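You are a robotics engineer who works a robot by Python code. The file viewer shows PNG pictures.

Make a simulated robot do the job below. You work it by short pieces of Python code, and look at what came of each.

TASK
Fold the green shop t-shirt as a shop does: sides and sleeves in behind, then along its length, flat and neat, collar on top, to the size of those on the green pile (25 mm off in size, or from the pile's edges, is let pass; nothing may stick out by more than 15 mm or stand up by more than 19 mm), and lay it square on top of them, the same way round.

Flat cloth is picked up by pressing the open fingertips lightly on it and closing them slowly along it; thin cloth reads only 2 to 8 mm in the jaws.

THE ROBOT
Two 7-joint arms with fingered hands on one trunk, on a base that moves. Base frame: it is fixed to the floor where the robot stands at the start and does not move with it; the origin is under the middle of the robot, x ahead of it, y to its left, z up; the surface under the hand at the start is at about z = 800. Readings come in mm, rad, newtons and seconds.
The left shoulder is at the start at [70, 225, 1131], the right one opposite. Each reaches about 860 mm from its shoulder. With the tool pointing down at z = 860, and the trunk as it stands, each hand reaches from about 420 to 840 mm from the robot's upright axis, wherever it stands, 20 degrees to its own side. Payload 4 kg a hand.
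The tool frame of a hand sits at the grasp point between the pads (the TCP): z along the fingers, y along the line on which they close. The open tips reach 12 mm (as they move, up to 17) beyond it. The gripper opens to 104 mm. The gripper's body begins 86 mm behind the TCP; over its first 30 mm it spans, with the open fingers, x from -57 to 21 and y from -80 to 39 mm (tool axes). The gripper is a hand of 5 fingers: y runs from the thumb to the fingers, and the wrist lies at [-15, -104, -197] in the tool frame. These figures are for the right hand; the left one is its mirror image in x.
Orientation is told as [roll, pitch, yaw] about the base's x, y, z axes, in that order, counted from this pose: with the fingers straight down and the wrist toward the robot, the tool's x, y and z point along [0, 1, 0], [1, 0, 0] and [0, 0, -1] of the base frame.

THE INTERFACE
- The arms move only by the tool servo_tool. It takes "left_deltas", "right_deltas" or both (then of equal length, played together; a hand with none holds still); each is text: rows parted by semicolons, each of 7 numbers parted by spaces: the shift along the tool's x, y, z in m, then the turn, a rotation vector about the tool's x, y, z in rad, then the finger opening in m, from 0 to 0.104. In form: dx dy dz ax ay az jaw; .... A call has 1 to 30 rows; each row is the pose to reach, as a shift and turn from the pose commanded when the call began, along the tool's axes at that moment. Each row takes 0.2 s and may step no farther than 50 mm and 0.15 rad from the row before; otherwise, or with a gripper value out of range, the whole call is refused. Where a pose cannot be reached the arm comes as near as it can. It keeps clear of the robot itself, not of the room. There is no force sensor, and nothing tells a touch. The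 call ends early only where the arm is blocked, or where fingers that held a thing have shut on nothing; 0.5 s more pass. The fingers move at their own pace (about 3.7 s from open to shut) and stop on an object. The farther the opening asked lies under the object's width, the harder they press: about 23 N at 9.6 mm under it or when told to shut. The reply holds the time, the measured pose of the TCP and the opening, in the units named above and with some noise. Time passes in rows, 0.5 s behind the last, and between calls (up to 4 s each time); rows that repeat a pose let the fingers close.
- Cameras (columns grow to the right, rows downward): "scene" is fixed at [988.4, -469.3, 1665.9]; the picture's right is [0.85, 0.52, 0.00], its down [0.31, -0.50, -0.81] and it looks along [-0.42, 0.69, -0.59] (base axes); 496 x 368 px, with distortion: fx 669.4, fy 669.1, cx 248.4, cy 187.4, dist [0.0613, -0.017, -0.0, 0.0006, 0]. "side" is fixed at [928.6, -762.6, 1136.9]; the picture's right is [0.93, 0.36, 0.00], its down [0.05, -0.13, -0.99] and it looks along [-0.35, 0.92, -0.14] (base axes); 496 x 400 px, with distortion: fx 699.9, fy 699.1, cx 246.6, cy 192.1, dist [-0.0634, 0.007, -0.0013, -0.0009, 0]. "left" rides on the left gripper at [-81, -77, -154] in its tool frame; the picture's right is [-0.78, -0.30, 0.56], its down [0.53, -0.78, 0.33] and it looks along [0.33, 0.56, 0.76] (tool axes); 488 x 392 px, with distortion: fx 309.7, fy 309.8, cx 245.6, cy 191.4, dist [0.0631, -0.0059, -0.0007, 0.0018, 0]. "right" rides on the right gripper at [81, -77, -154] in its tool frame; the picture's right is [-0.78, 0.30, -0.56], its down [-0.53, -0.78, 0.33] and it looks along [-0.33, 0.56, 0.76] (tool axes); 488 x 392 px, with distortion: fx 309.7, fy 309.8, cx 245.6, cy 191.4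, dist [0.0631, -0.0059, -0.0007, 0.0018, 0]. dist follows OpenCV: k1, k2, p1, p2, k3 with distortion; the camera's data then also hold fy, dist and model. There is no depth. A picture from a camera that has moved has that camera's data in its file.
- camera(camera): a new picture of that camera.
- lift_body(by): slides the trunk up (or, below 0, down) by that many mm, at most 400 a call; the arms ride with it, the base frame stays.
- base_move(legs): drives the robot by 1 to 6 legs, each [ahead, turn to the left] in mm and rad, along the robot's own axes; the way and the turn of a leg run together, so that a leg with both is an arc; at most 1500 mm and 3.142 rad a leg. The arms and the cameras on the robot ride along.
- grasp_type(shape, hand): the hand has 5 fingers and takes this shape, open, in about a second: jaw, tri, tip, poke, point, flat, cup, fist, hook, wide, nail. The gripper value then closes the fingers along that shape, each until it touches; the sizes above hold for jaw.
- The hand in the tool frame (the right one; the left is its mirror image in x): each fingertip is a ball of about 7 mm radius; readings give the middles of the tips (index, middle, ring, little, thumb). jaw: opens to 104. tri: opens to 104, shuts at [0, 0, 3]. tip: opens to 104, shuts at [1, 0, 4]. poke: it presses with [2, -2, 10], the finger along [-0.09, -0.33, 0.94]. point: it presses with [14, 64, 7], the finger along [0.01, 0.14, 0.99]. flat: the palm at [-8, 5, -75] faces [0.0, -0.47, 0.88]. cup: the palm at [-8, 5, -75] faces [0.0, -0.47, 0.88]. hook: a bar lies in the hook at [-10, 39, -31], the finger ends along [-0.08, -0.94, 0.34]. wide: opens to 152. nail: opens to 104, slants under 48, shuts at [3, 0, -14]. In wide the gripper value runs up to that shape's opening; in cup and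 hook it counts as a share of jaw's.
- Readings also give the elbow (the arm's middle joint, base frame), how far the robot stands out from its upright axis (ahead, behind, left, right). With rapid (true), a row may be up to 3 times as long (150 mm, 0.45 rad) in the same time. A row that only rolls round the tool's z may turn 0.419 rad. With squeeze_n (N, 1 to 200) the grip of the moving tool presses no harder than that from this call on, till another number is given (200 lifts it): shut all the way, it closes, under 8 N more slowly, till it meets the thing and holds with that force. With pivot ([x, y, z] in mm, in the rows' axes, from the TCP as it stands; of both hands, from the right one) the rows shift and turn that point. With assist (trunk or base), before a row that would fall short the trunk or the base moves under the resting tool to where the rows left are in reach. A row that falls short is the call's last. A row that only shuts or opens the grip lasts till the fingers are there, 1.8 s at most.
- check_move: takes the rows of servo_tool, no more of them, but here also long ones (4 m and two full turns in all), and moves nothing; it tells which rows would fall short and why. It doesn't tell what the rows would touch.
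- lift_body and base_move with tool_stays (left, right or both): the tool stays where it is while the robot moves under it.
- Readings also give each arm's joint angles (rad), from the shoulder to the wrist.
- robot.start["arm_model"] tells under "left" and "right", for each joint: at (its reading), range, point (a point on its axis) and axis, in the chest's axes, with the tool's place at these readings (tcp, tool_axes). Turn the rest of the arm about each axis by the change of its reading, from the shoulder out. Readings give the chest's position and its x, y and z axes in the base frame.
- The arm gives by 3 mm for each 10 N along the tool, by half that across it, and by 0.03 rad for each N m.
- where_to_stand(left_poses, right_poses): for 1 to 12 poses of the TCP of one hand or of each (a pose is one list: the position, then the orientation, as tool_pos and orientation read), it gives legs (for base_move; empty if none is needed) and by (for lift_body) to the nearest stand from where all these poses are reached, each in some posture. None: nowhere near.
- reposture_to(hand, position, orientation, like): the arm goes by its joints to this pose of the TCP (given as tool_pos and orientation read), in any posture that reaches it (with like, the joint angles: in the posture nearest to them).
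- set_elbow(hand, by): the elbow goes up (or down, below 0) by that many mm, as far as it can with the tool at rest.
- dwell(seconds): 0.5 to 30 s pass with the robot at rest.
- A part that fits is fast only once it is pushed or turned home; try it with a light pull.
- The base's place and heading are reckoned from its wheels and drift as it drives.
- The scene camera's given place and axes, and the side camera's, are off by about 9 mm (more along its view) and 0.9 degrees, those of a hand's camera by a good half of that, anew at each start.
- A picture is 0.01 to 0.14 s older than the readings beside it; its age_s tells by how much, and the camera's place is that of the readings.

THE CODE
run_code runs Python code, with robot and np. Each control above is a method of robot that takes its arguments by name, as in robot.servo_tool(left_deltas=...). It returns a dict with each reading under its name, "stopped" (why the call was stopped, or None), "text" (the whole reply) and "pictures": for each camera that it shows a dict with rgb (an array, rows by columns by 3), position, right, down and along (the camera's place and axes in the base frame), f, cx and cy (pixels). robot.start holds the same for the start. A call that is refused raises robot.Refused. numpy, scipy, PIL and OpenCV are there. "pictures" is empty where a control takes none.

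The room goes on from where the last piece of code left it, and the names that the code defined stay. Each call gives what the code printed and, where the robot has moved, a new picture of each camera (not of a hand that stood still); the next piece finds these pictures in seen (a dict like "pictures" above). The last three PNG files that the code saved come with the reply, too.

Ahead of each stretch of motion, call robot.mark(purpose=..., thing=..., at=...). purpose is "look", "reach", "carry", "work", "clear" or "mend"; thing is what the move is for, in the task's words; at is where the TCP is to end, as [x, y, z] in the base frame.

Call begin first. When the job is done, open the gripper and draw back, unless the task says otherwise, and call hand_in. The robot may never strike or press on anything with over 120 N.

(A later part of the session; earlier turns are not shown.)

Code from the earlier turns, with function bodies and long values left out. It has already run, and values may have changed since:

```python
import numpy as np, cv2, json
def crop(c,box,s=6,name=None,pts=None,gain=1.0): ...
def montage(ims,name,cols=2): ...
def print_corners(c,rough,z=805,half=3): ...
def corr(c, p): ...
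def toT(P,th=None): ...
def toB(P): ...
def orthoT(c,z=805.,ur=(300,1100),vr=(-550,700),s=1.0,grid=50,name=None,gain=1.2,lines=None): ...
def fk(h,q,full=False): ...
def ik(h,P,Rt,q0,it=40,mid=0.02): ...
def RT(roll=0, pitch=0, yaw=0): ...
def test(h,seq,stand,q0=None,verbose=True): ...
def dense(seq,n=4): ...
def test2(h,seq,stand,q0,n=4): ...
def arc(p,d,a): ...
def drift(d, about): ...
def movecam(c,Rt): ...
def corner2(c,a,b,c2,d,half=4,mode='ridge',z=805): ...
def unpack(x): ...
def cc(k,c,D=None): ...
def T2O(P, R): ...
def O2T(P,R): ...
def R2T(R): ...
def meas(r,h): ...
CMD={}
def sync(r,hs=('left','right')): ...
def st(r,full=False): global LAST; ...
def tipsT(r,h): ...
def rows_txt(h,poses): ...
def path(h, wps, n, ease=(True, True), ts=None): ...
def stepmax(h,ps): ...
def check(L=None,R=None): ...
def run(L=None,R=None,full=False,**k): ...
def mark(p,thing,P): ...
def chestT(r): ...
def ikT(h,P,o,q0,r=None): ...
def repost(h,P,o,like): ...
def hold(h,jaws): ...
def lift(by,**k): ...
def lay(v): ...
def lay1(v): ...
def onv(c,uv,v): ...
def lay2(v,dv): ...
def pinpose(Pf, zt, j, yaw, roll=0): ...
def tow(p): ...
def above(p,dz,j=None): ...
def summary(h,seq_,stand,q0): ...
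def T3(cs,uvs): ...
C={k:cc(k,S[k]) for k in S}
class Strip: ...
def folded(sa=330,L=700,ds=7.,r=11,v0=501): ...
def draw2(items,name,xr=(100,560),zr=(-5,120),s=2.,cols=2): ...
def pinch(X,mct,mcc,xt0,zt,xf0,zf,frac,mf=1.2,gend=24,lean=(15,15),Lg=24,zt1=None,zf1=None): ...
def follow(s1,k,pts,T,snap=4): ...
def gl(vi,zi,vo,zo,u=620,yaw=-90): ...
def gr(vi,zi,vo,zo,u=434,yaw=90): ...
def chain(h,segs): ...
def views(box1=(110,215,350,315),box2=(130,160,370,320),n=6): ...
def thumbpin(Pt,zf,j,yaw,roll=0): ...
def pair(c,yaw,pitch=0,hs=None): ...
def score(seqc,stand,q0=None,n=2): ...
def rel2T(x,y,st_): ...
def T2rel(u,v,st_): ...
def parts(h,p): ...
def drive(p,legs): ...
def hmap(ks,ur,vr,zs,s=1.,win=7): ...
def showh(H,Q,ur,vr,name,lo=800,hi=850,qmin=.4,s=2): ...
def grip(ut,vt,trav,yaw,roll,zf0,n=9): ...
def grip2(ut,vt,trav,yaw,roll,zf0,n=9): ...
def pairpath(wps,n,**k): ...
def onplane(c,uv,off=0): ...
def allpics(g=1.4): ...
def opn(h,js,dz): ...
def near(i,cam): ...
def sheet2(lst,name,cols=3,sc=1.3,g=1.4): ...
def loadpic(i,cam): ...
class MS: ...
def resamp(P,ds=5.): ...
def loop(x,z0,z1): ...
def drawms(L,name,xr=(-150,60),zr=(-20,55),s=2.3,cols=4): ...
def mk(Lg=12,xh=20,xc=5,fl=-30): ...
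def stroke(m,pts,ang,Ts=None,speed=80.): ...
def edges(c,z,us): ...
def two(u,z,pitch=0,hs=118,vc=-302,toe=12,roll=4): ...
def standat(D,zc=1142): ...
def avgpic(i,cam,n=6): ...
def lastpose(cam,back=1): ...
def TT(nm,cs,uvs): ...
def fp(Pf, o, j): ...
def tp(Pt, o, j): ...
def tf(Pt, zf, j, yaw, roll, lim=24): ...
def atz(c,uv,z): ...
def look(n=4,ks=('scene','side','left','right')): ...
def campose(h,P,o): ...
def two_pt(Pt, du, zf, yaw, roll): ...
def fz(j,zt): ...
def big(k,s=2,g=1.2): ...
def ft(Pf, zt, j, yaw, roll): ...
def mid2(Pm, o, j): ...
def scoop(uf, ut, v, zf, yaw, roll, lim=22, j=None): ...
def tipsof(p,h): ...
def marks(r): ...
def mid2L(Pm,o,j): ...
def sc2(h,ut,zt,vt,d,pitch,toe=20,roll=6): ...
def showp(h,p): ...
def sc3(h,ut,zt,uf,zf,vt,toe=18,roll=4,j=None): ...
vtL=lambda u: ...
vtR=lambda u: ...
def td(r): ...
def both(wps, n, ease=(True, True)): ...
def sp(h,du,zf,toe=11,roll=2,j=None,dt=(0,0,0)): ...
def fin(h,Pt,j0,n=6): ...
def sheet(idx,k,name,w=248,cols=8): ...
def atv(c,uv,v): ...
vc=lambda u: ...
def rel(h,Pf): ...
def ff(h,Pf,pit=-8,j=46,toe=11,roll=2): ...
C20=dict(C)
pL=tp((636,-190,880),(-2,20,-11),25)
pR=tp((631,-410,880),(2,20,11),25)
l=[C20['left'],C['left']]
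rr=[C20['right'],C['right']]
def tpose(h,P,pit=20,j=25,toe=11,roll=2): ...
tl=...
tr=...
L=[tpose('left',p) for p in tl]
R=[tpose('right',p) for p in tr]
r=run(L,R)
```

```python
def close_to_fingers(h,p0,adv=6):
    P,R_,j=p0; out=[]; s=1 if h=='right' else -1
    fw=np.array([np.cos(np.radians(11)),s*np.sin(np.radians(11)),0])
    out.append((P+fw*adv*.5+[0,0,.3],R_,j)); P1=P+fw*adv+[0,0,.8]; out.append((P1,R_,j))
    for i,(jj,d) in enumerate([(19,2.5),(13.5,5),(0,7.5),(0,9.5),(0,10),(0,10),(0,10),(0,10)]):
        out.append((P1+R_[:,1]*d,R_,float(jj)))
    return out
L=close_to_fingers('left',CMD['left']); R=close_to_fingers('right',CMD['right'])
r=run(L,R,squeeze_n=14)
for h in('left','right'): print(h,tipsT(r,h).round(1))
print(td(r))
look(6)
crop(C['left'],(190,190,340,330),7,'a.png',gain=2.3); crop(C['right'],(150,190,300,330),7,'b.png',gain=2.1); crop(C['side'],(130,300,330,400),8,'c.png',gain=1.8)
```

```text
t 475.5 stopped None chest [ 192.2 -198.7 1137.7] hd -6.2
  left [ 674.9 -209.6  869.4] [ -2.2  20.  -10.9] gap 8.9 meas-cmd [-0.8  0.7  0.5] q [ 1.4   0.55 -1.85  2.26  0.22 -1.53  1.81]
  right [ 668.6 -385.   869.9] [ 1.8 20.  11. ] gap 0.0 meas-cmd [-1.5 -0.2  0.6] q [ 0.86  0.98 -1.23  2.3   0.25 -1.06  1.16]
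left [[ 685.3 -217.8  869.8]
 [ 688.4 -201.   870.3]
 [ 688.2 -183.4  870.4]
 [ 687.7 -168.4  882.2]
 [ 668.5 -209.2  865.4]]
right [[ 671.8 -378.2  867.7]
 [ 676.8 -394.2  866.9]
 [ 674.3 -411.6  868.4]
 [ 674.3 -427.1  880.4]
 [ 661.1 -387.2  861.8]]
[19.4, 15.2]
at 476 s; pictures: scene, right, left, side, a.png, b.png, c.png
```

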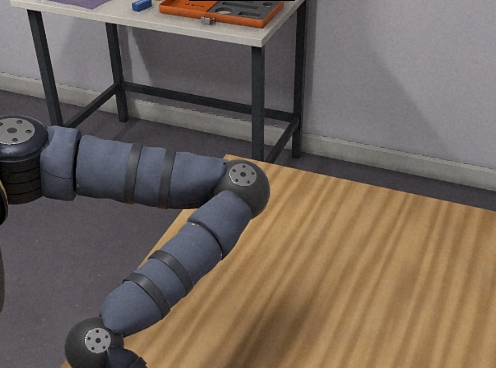

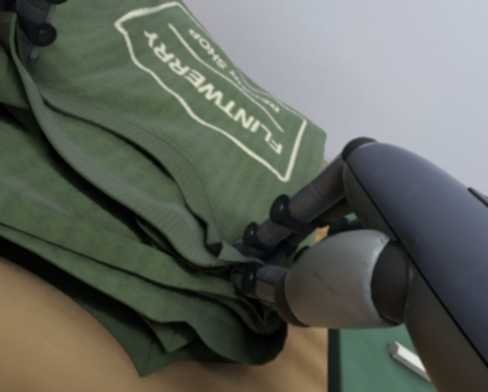

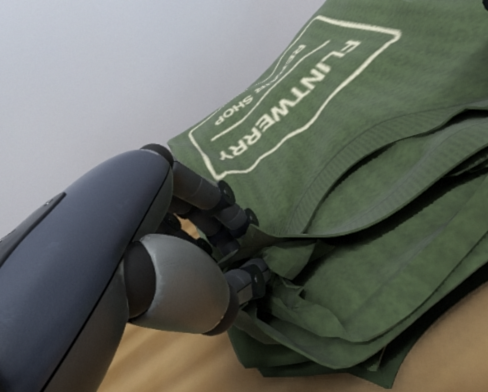

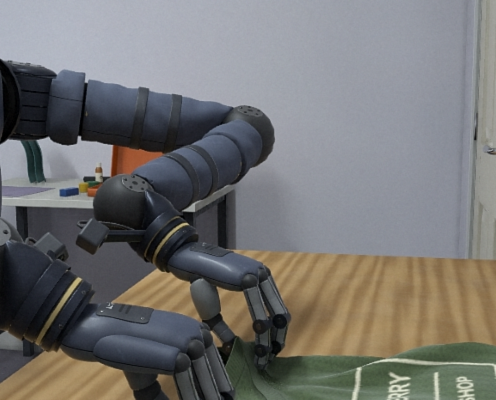

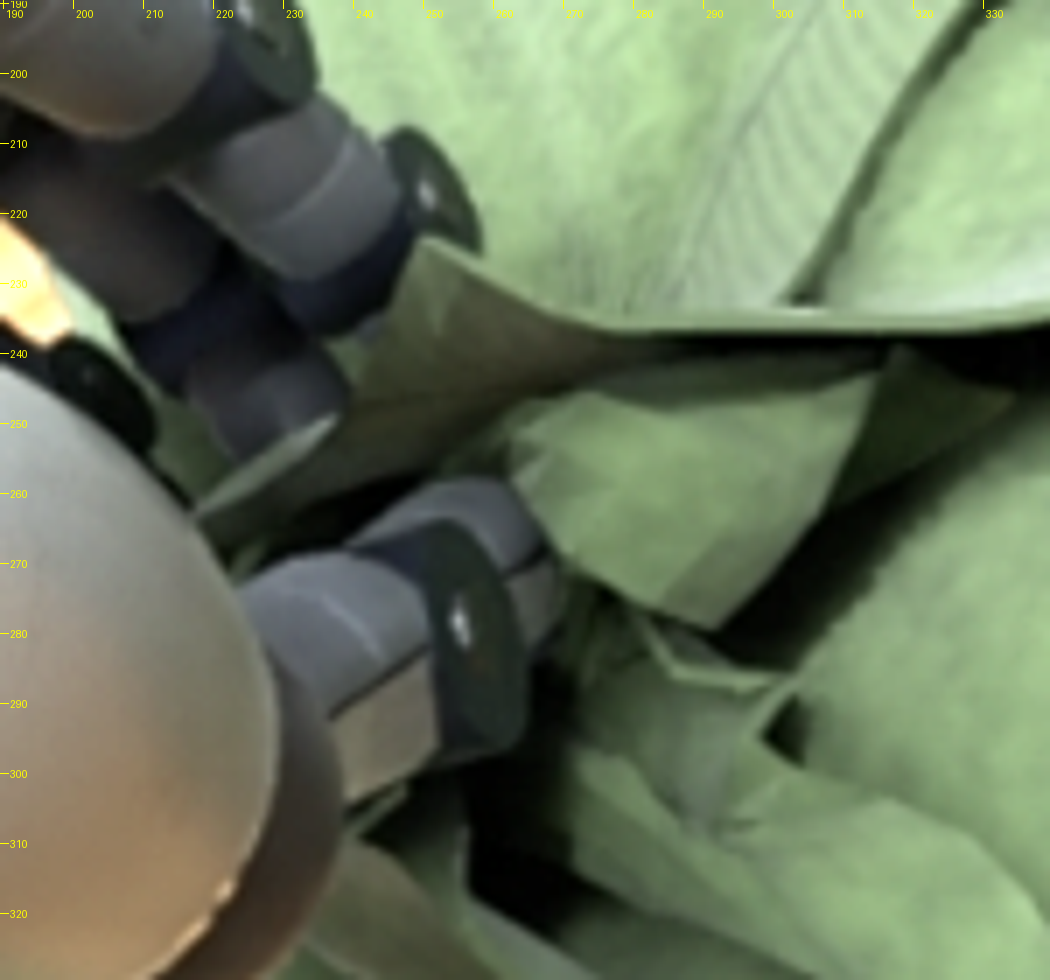

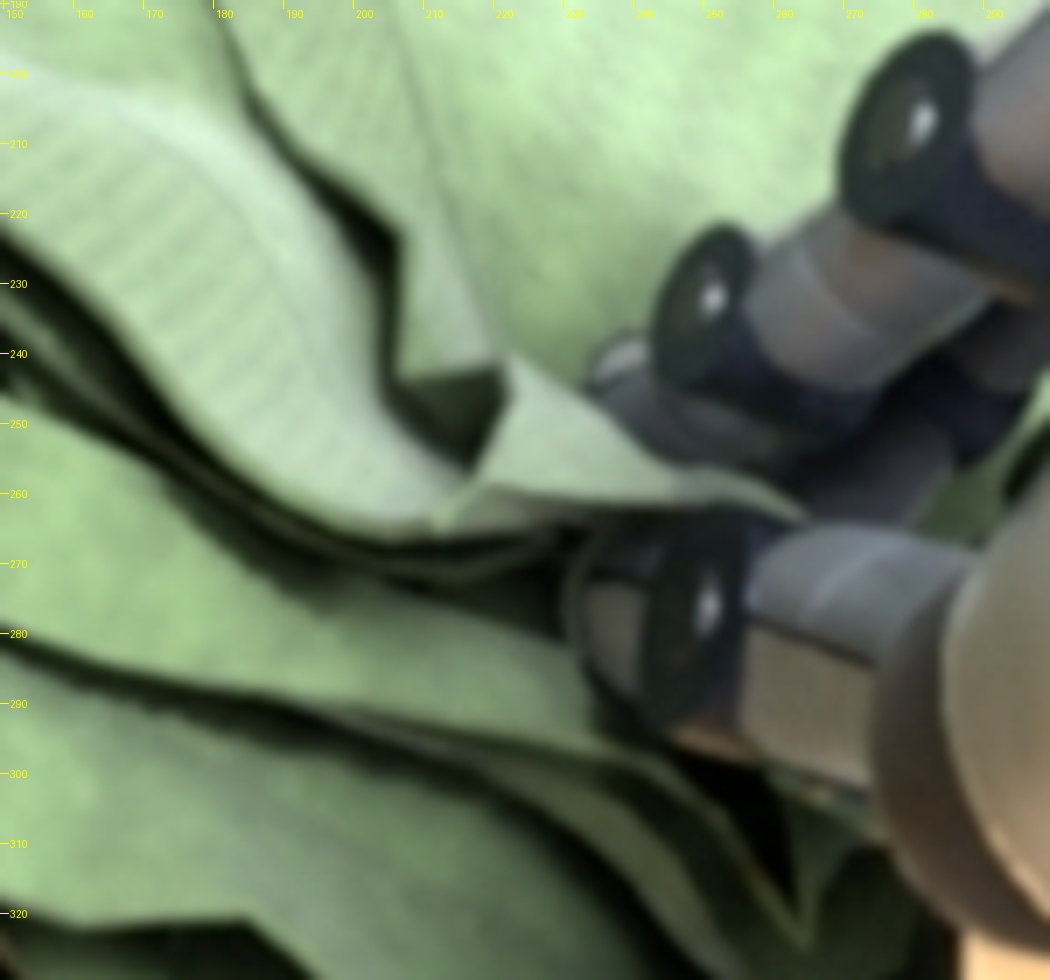

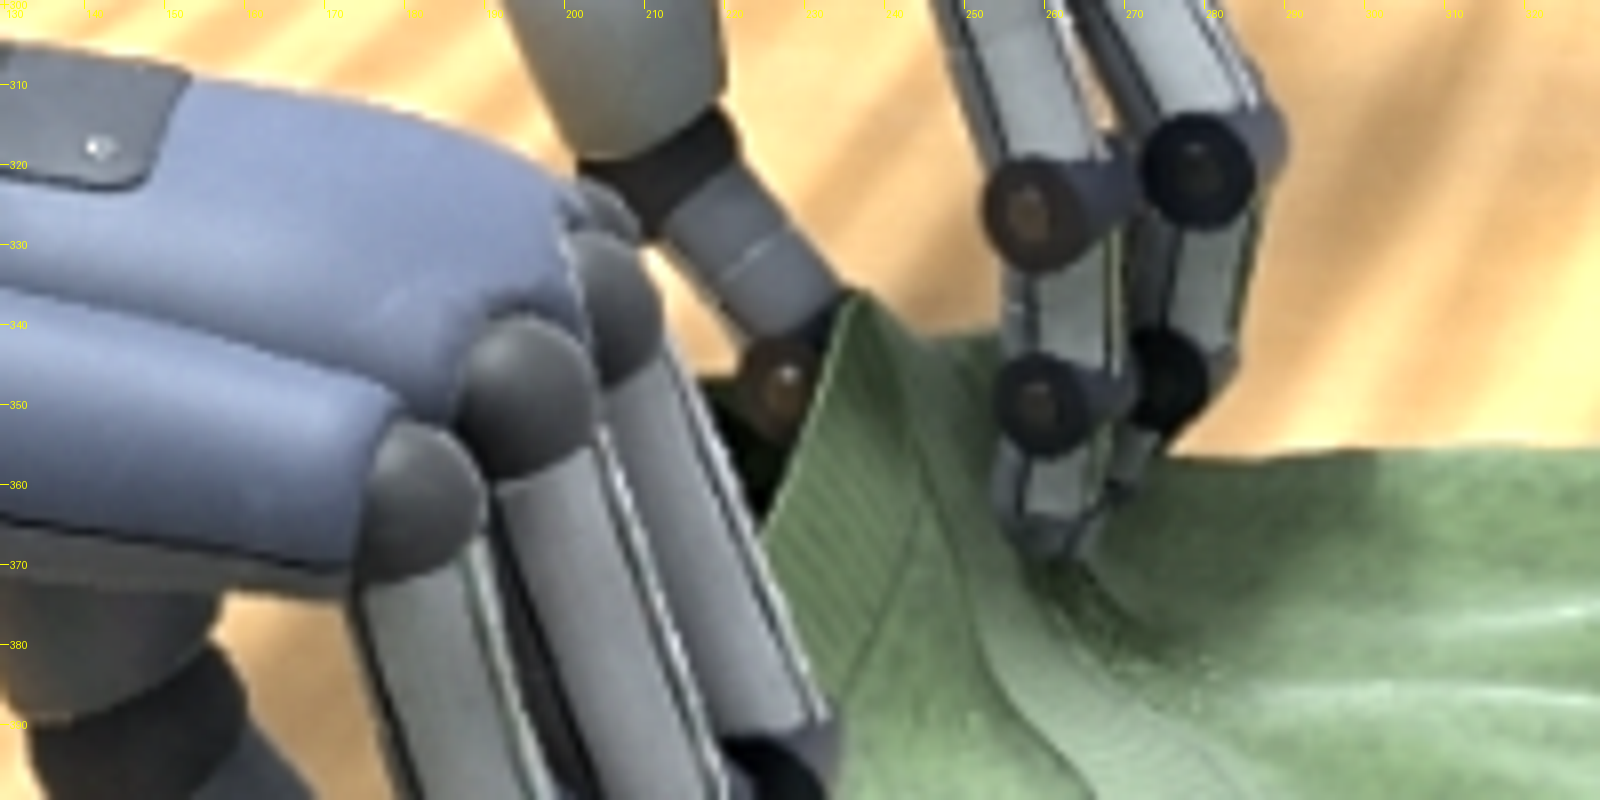

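```python
PL=CMD['left'][0].copy(); PR=CMD['right'][0].copy()
L=path('left',[(PL+[-12,0,10],(-2,16,-11),0),(PL+[-36,0,12],(-2,10,-11),0)],8)
R=path('right',[(PR+[-12,-1,10],(2,16,11),0),(PR+[-33,-2,12],(2,10,11),0)],8)
check(L,R)
mark('work','green t-shirt, draw the collar half over the hem',(638,-298,881))
r=run(L,R); print(td(r))
look(6)
big('left',2,1.6).save('a.png'); big('right',2,1.6).save('b.png'); crop(C['side'],(160,300,496,400),5,'c.png',gain=1.6)
```

```text
left 8 rows, max step 7.6 mm 0.035 rad
right 8 rows, max step 6.9 mm 0.035 rad
every row is in reach
left fingertips at the last pose, as now bent (base frame): [[681.0, -105.0, 880.0], [681.0, -88.0, 880.0], [676.0, -71.0, 881.0], [676.0, -55.0, 893.0], [662.0, -99.0, 879.0]]
right fingertips at the last pose, as now bent (base frame): [[697.0, -265.0, 879.0], [704.0, -282.0, 877.0], [706.0, -299.0, 881.0], [710.0, -313.0, 893.0], [687.0, -276.0, 876.0]]
t 477.9 stopped None chest [ 192.4 -198.7 1137.7] hd -6.2
  left [ 639.1 -210.4  881.1] [ -2.1  10.3 -10.8] gap 6.7 meas-cmd [-0.5 -0.2  0.2] q [ 1.42  0.53 -1.74  2.31  0.49 -1.59  1.77]
  right [ 635.8 -386.7  881.9] [ 1.8 10.1 11. ] gap 0.0 meas-cmd [-1.4  0.   0.6] q [ 0.96  0.99 -1.21  2.36  0.53 -1.22  1.09]
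[19.4, 16.0]
at 478 s; pictures: scene, right, left, side, a.png, b.png, c.png
```

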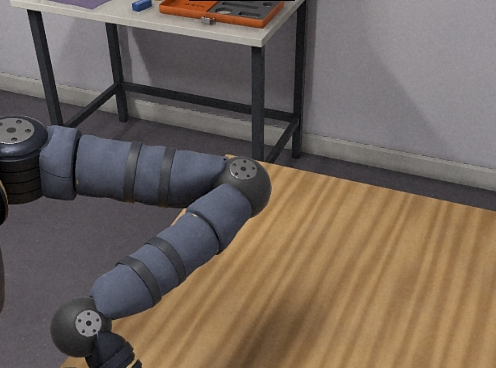

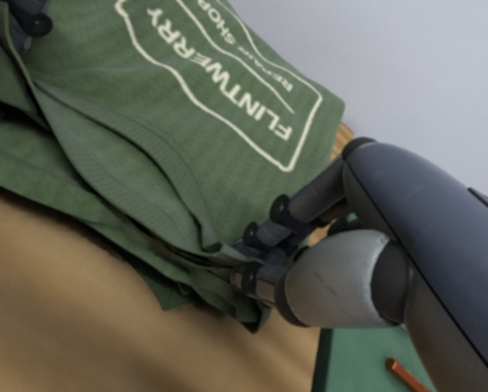

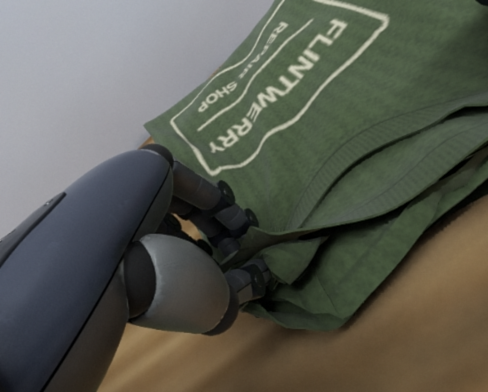

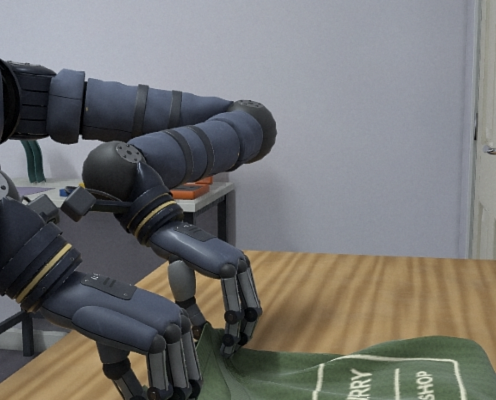

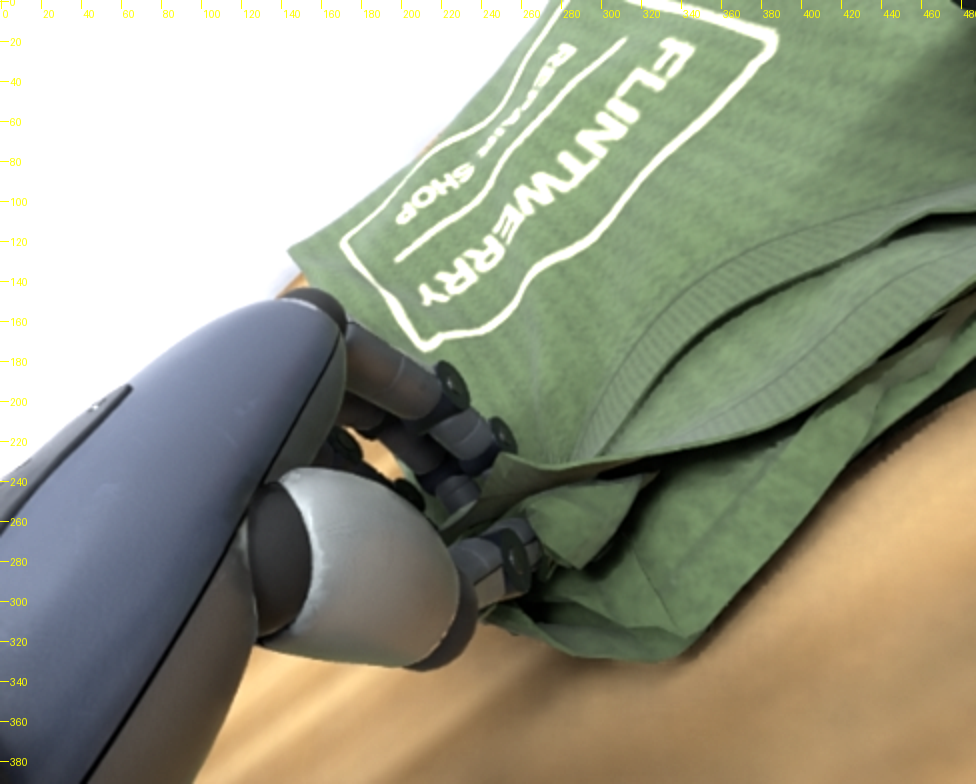

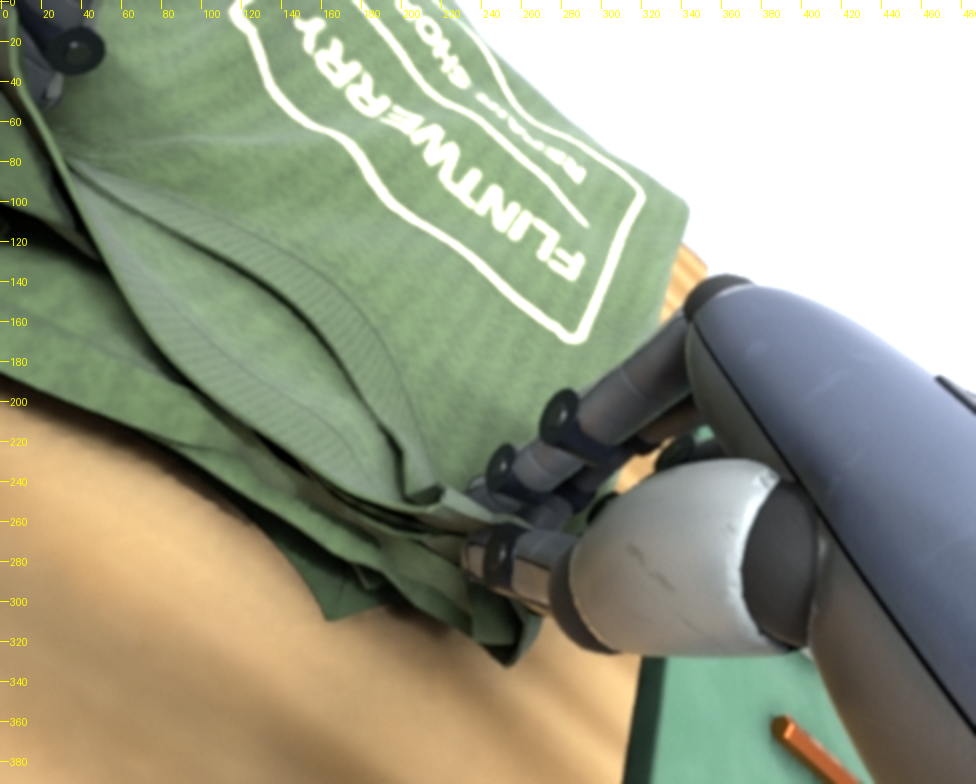

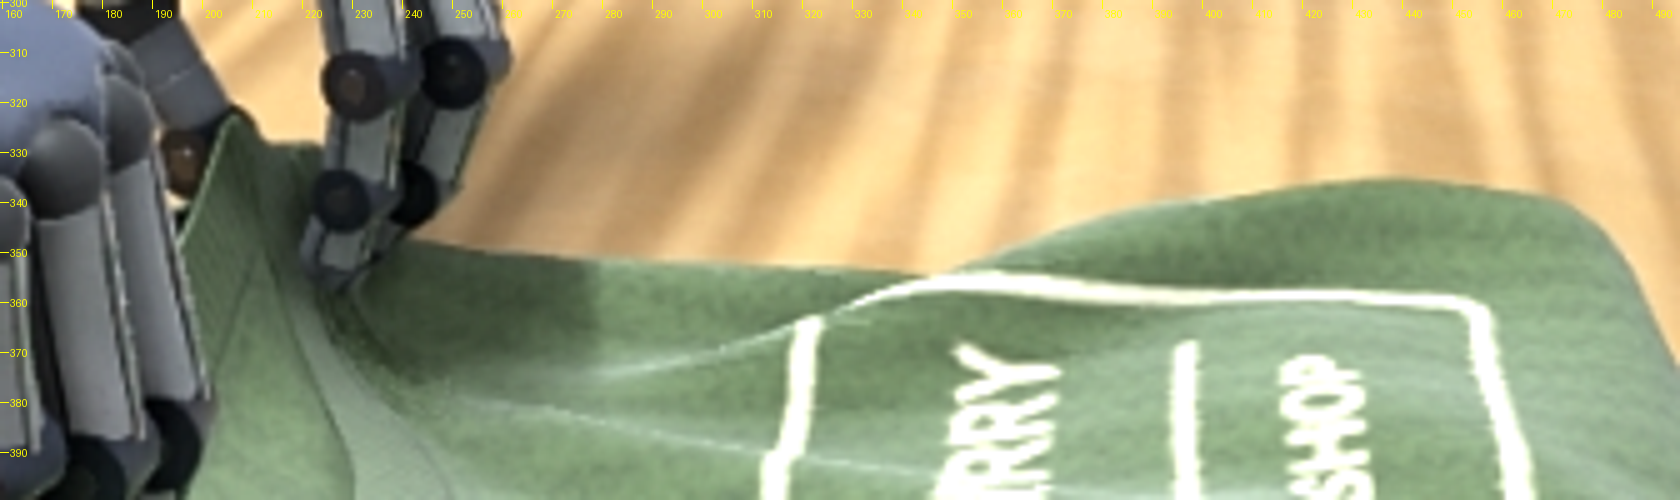

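```python
ur=(550,760); vr=(-460,-140)
o1=orthoT(C['left'],z=846,ur=ur,vr=vr,s=4.2,grid=20,gain=1.9);o2=orthoT(C['right'],z=846,ur=ur,vr=vr,s=4.2,grid=20,gain=1.9)
montage([o1,o2],'a.png',cols=1)
cs2=[C['left'],C['side']]
TT('farL',cs2,[(171,121),(456,361)]); TT('nearL',cs2,[(212,174),(322,364)])
for uv in[(440,335),(470,339),(483,350),(492,368)]: print(uv,atv(C['side'],uv,-160),atv(C['side'],uv,-180))
crop(C['left'],(220,210,370,340),7,'b.png',gain=2.6); crop(C['right'],(140,210,290,340),7,'c.png',gain=2.3)
```

```text
farL [ 878.9 -189.2  872.7] [[1.5, 0.8], [0.6, -1.8]]
nearL [ 744.1 -207.7  868.9] [[3.8, 1.9], [1.8, -3.1]]
(440, 335) [ 863.6 -160.   887.9] [ 861.9 -180.   894.6]
(470, 339) [ 894.8 -160.   885.4] [ 892.3 -180.   892.1]
(483, 350) [ 908.5 -160.   874. ] [ 905.6 -180.   881.1]
(492, 368) [ 919.1 -160.   854.4] [ 915.9 -180.   862. ]
at 478 s; pictures: a.png, b.png, c.png
```

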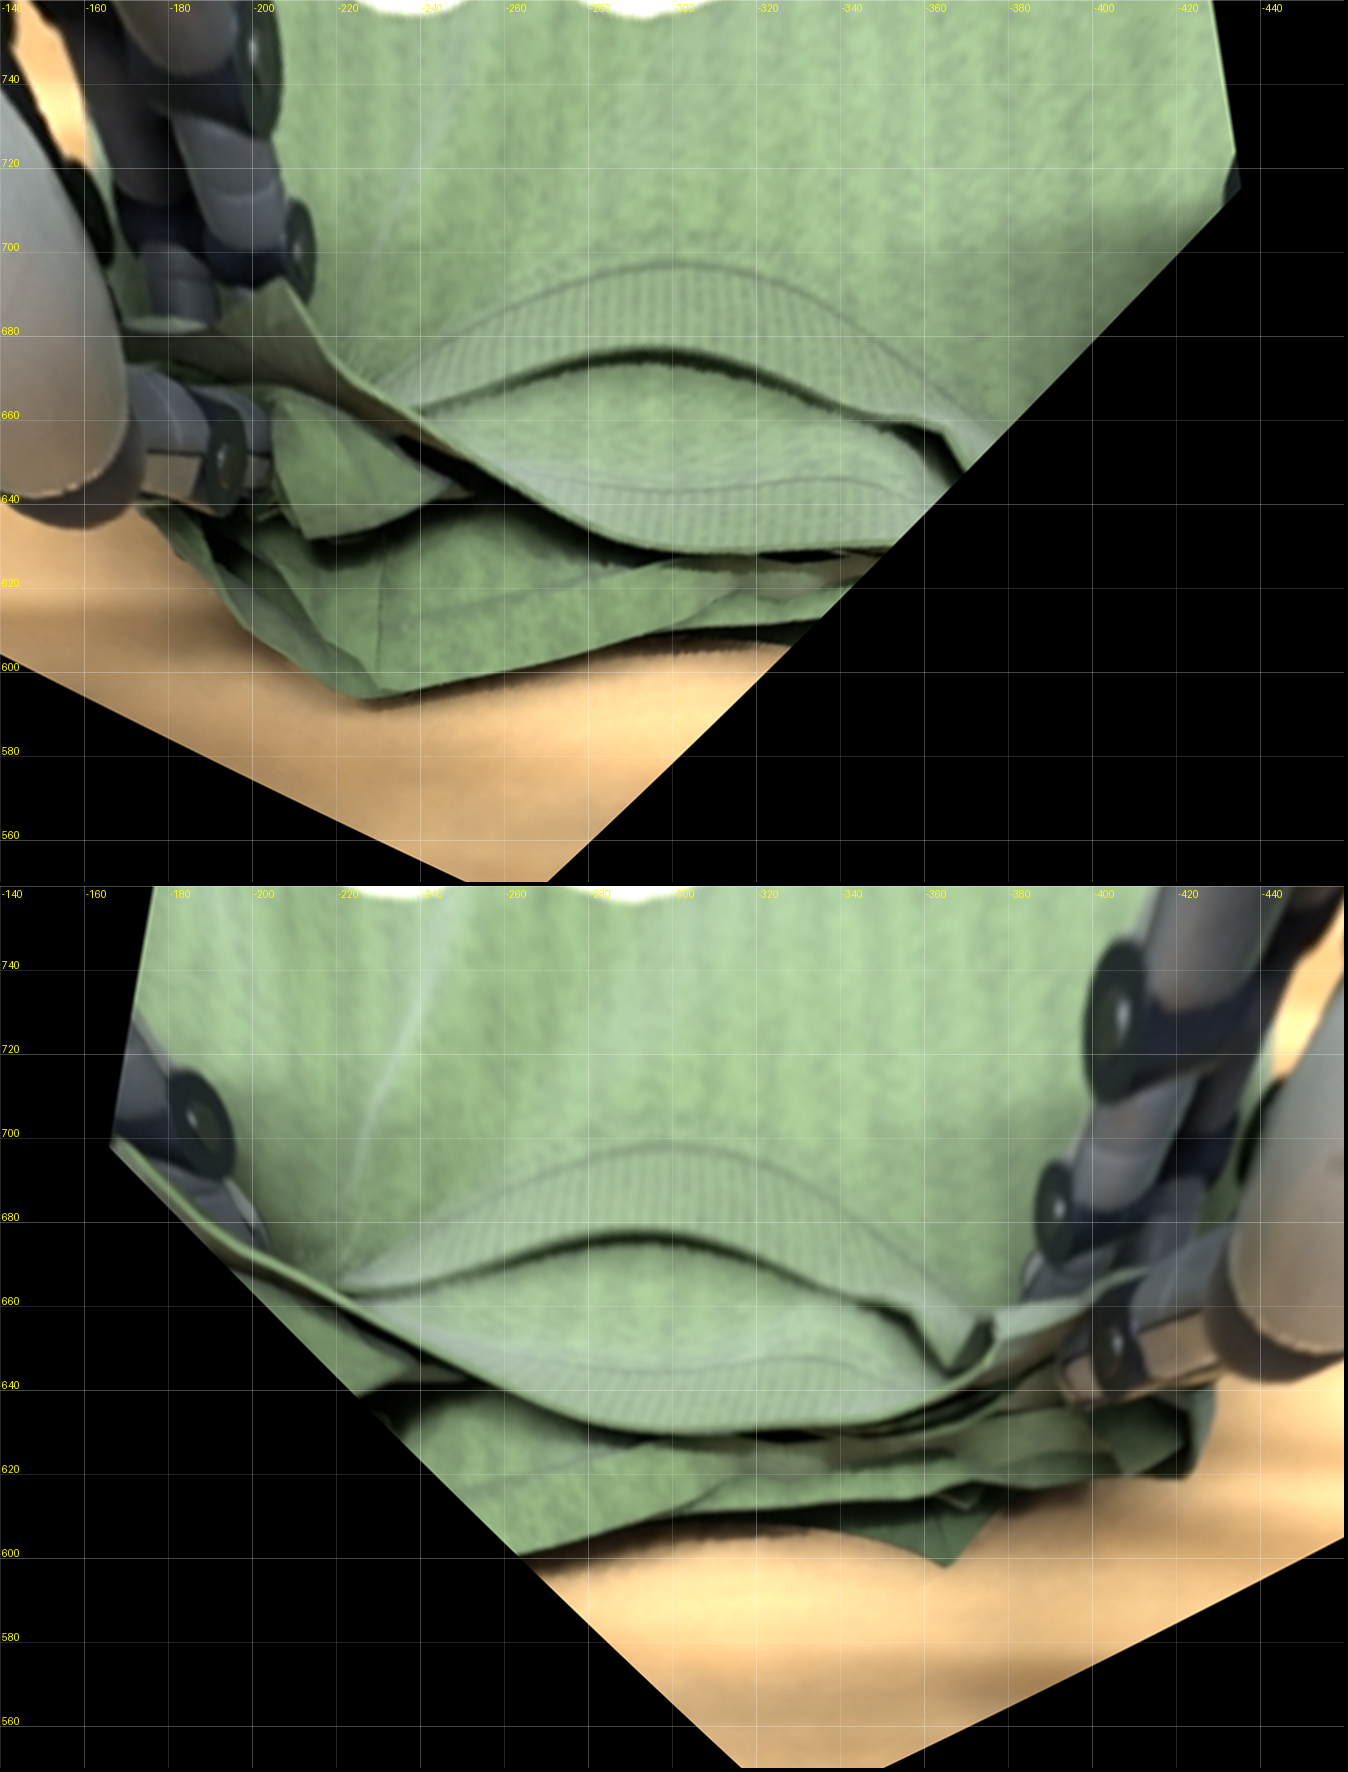

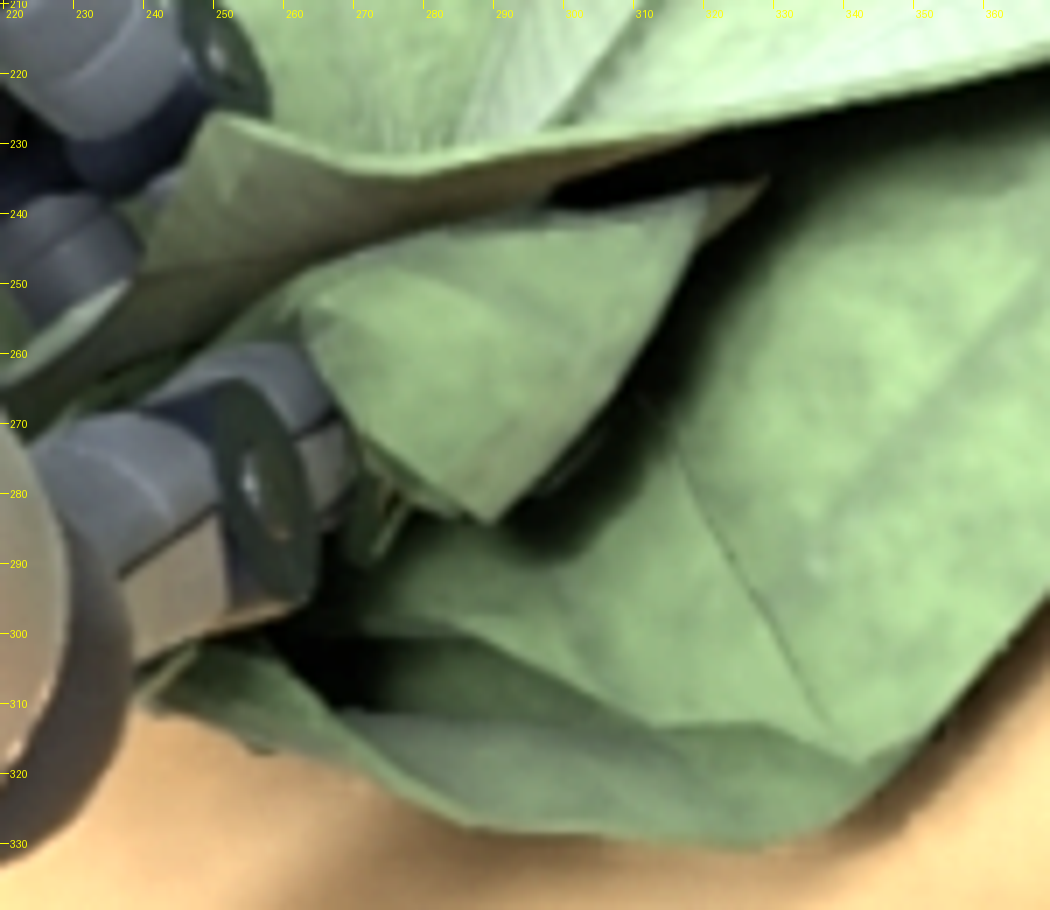

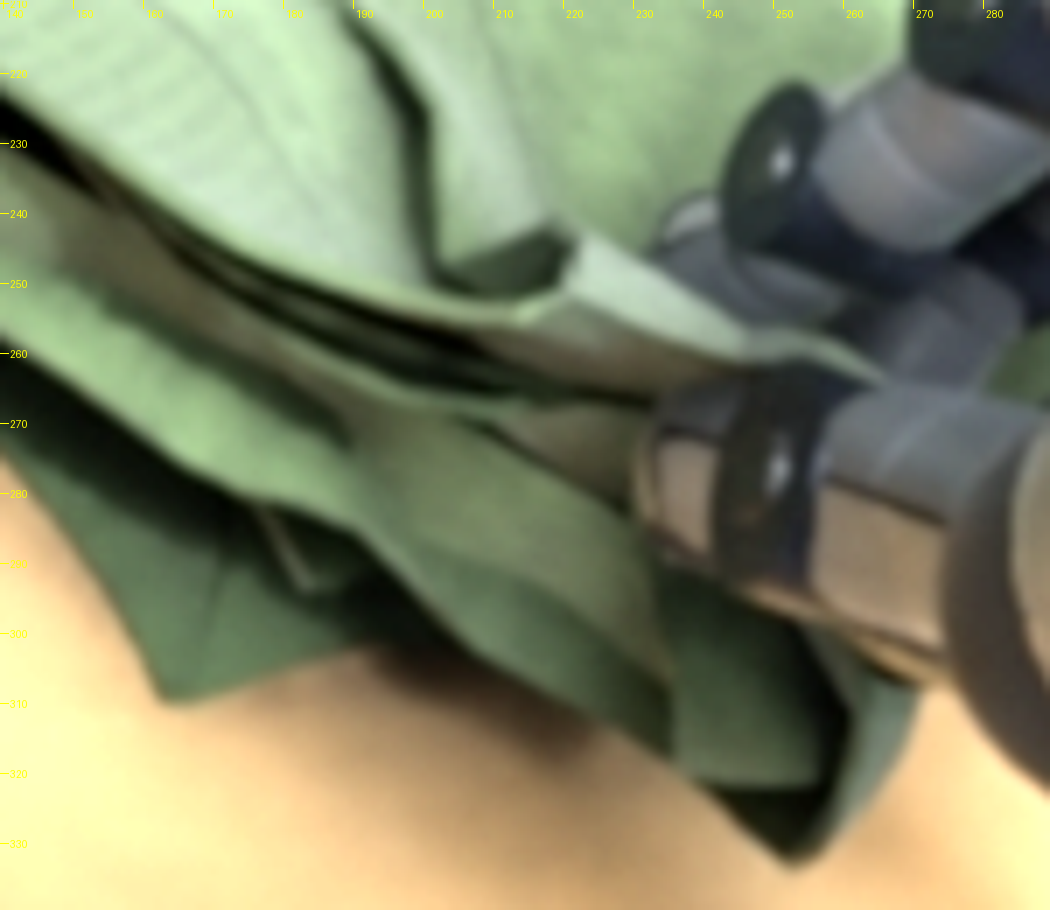

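```python
for h in('left','right'): print(h,tipsT(r,h).round(1))
def rel2(h,Pf0,Pf1,js,ps):
    s=1 if h=='right' else -1; out=[]; n=len(js)
    for i,(j,p) in enumerate(zip(js,ps)):
        t=min((i+1)/4,1); Pf=np.array(Pf0)*(1-t)+np.array(Pf1)*t
        R_=RT(s*2,p,s*11); je=max(j,8 if h=='left' else 0)
        out.append((Pf-R_@[-2.5*s,je/2+7.5,4.0],R_,float(j)))
    return out
js=[0,0,6,11.5,17,22.5,28,33.5,38]; ps=[8,6,4,2,0,-2,-3.5,-5,-6]
L=rel2('left',(651,-212.5,880),(646,-213,867),js,ps); R=rel2('right',(644,-385.5,879),(638,-384,867),js,ps)
for p in(L[0],L[-1]): showp('left',p)
for p in(R[0],R[-1]): showp('right',p)
check(L,R)
```

```text
left [[ 649.4 -218.6  879.5]
 [ 652.  -201.4  879.3]
 [ 650.7 -184.2  880.3]
 [ 651.8 -168.6  892.2]
 [ 632.  -210.3  877.8]]
right [[ 638.2 -378.4  878.8]
 [ 643.4 -396.1  877.9]
 [ 641.1 -413.4  880.4]
 [ 643.2 -428.5  892.6]
 [ 627.  -389.2  875.3]]
left [ 637.6 -212.7  879.2] 0.0 idx [ 644.2 -220.2  876.7] mid [ 647.5 -203.5  876.1] th [ 630.6 -211.4  875.4]
left [ 620.1 -210.4  873.8] 38.0 idx [ 644.4 -221.3  867.5] mid [ 647.6 -204.7  866.9] th [ 593.9 -205.4  873.8]
right [ 634.2 -384.3  879. ] 0.0 idx [ 640.8 -376.8  876.5] mid [ 644.1 -393.5  875.9] th [ 627.3 -385.6  875.2]
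right [ 612.1 -386.6  873.8] 38.0 idx [ 636.4 -375.7  867.5] mid [ 639.6 -392.3  866.9] th [ 585.9 -391.6  873.8]
left 9 rows, max step 4.1 mm 0.035 rad
right 9 rows, max step 5.2 mm 0.035 rad
every row is in reach
left fingertips at the last pose, as now bent (base frame): [[660.0, -108.0, 869.0], [660.0, -91.0, 870.0], [656.0, -74.0, 872.0], [658.0, -59.0, 884.0], [643.0, -103.0, 873.0]]
right fingertips at the last pose, as now bent (base frame): [[671.0, -270.0, 870.0], [678.0, -286.0, 869.0], [681.0, -304.0, 874.0], [688.0, -316.0, 885.0], [661.0, -281.0, 872.0]]
at 478 s; pictures: scene, side
```

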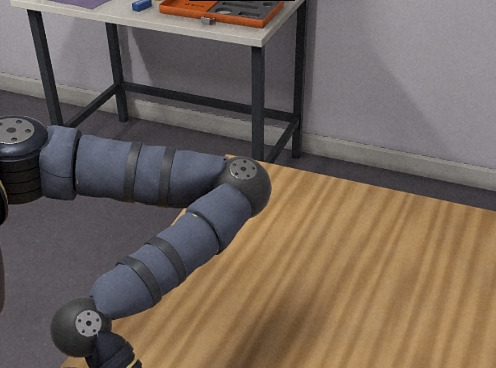

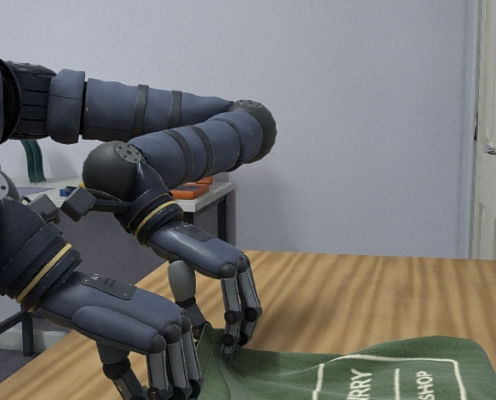

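```python
mark('mend','green t-shirt, take the collar without the hem flaps',(616,-298,874))
r=run(L,R)
for h in('left','right'): print(h,tipsT(r,h).round(1))
look(6)
C22=dict(C)
ur=(550,740); vr=(-460,-140)
o1=orthoT(C['left'],z=856,ur=ur,vr=vr,s=4.4,grid=20,gain=1.9);o2=orthoT(C['right'],z=856,ur=ur,vr=vr,s=4.4,grid=20,gain=1.9)
montage([o1,o2],'a.png',cols=1)
montage([crop(C['left'],(200,190,350,340),6,gain=2.4),crop(C['right'],(140,190,290,340),6,gain=2.2)],'b.png')
crop(C['side'],(140,300,496,400),5,'c.png',gain=1.6)
```

```text
t 480.3 stopped None chest [ 192.2 -198.8 1137.6] hd -6.2
  left [ 619.8 -210.1  874.4] [ -2.   -5.8 -10.9] gap 37.0 meas-cmd [-0.3  0.3  0.6] q [ 1.44  0.53 -1.65  2.22  0.85 -1.53  1.66]
  right [ 610.5 -387.2  874.8] [ 1.8 -6.  10.9] gap 36.6 meas-cmd [-1.6 -0.6  1. ] q [ 1.08  0.92 -1.23  2.29  0.87 -1.4   1.01]
left [[ 643.6 -220.9  868. ]
 [ 647.5 -204.1  867.7]
 [ 651.7 -187.   871.2]
 [ 656.5 -174.4  881.3]
 [ 593.3 -205.2  874.3]]
right [[ 634.2 -377.3  868.4]
 [ 637.8 -394.   867.9]
 [ 640.8 -409.7  870.5]
 [ 647.6 -424.   882.4]
 [ 584.  -392.1  874.9]]
at 480 s; pictures: scene, right, left, side, a.png, b.png, c.png
```

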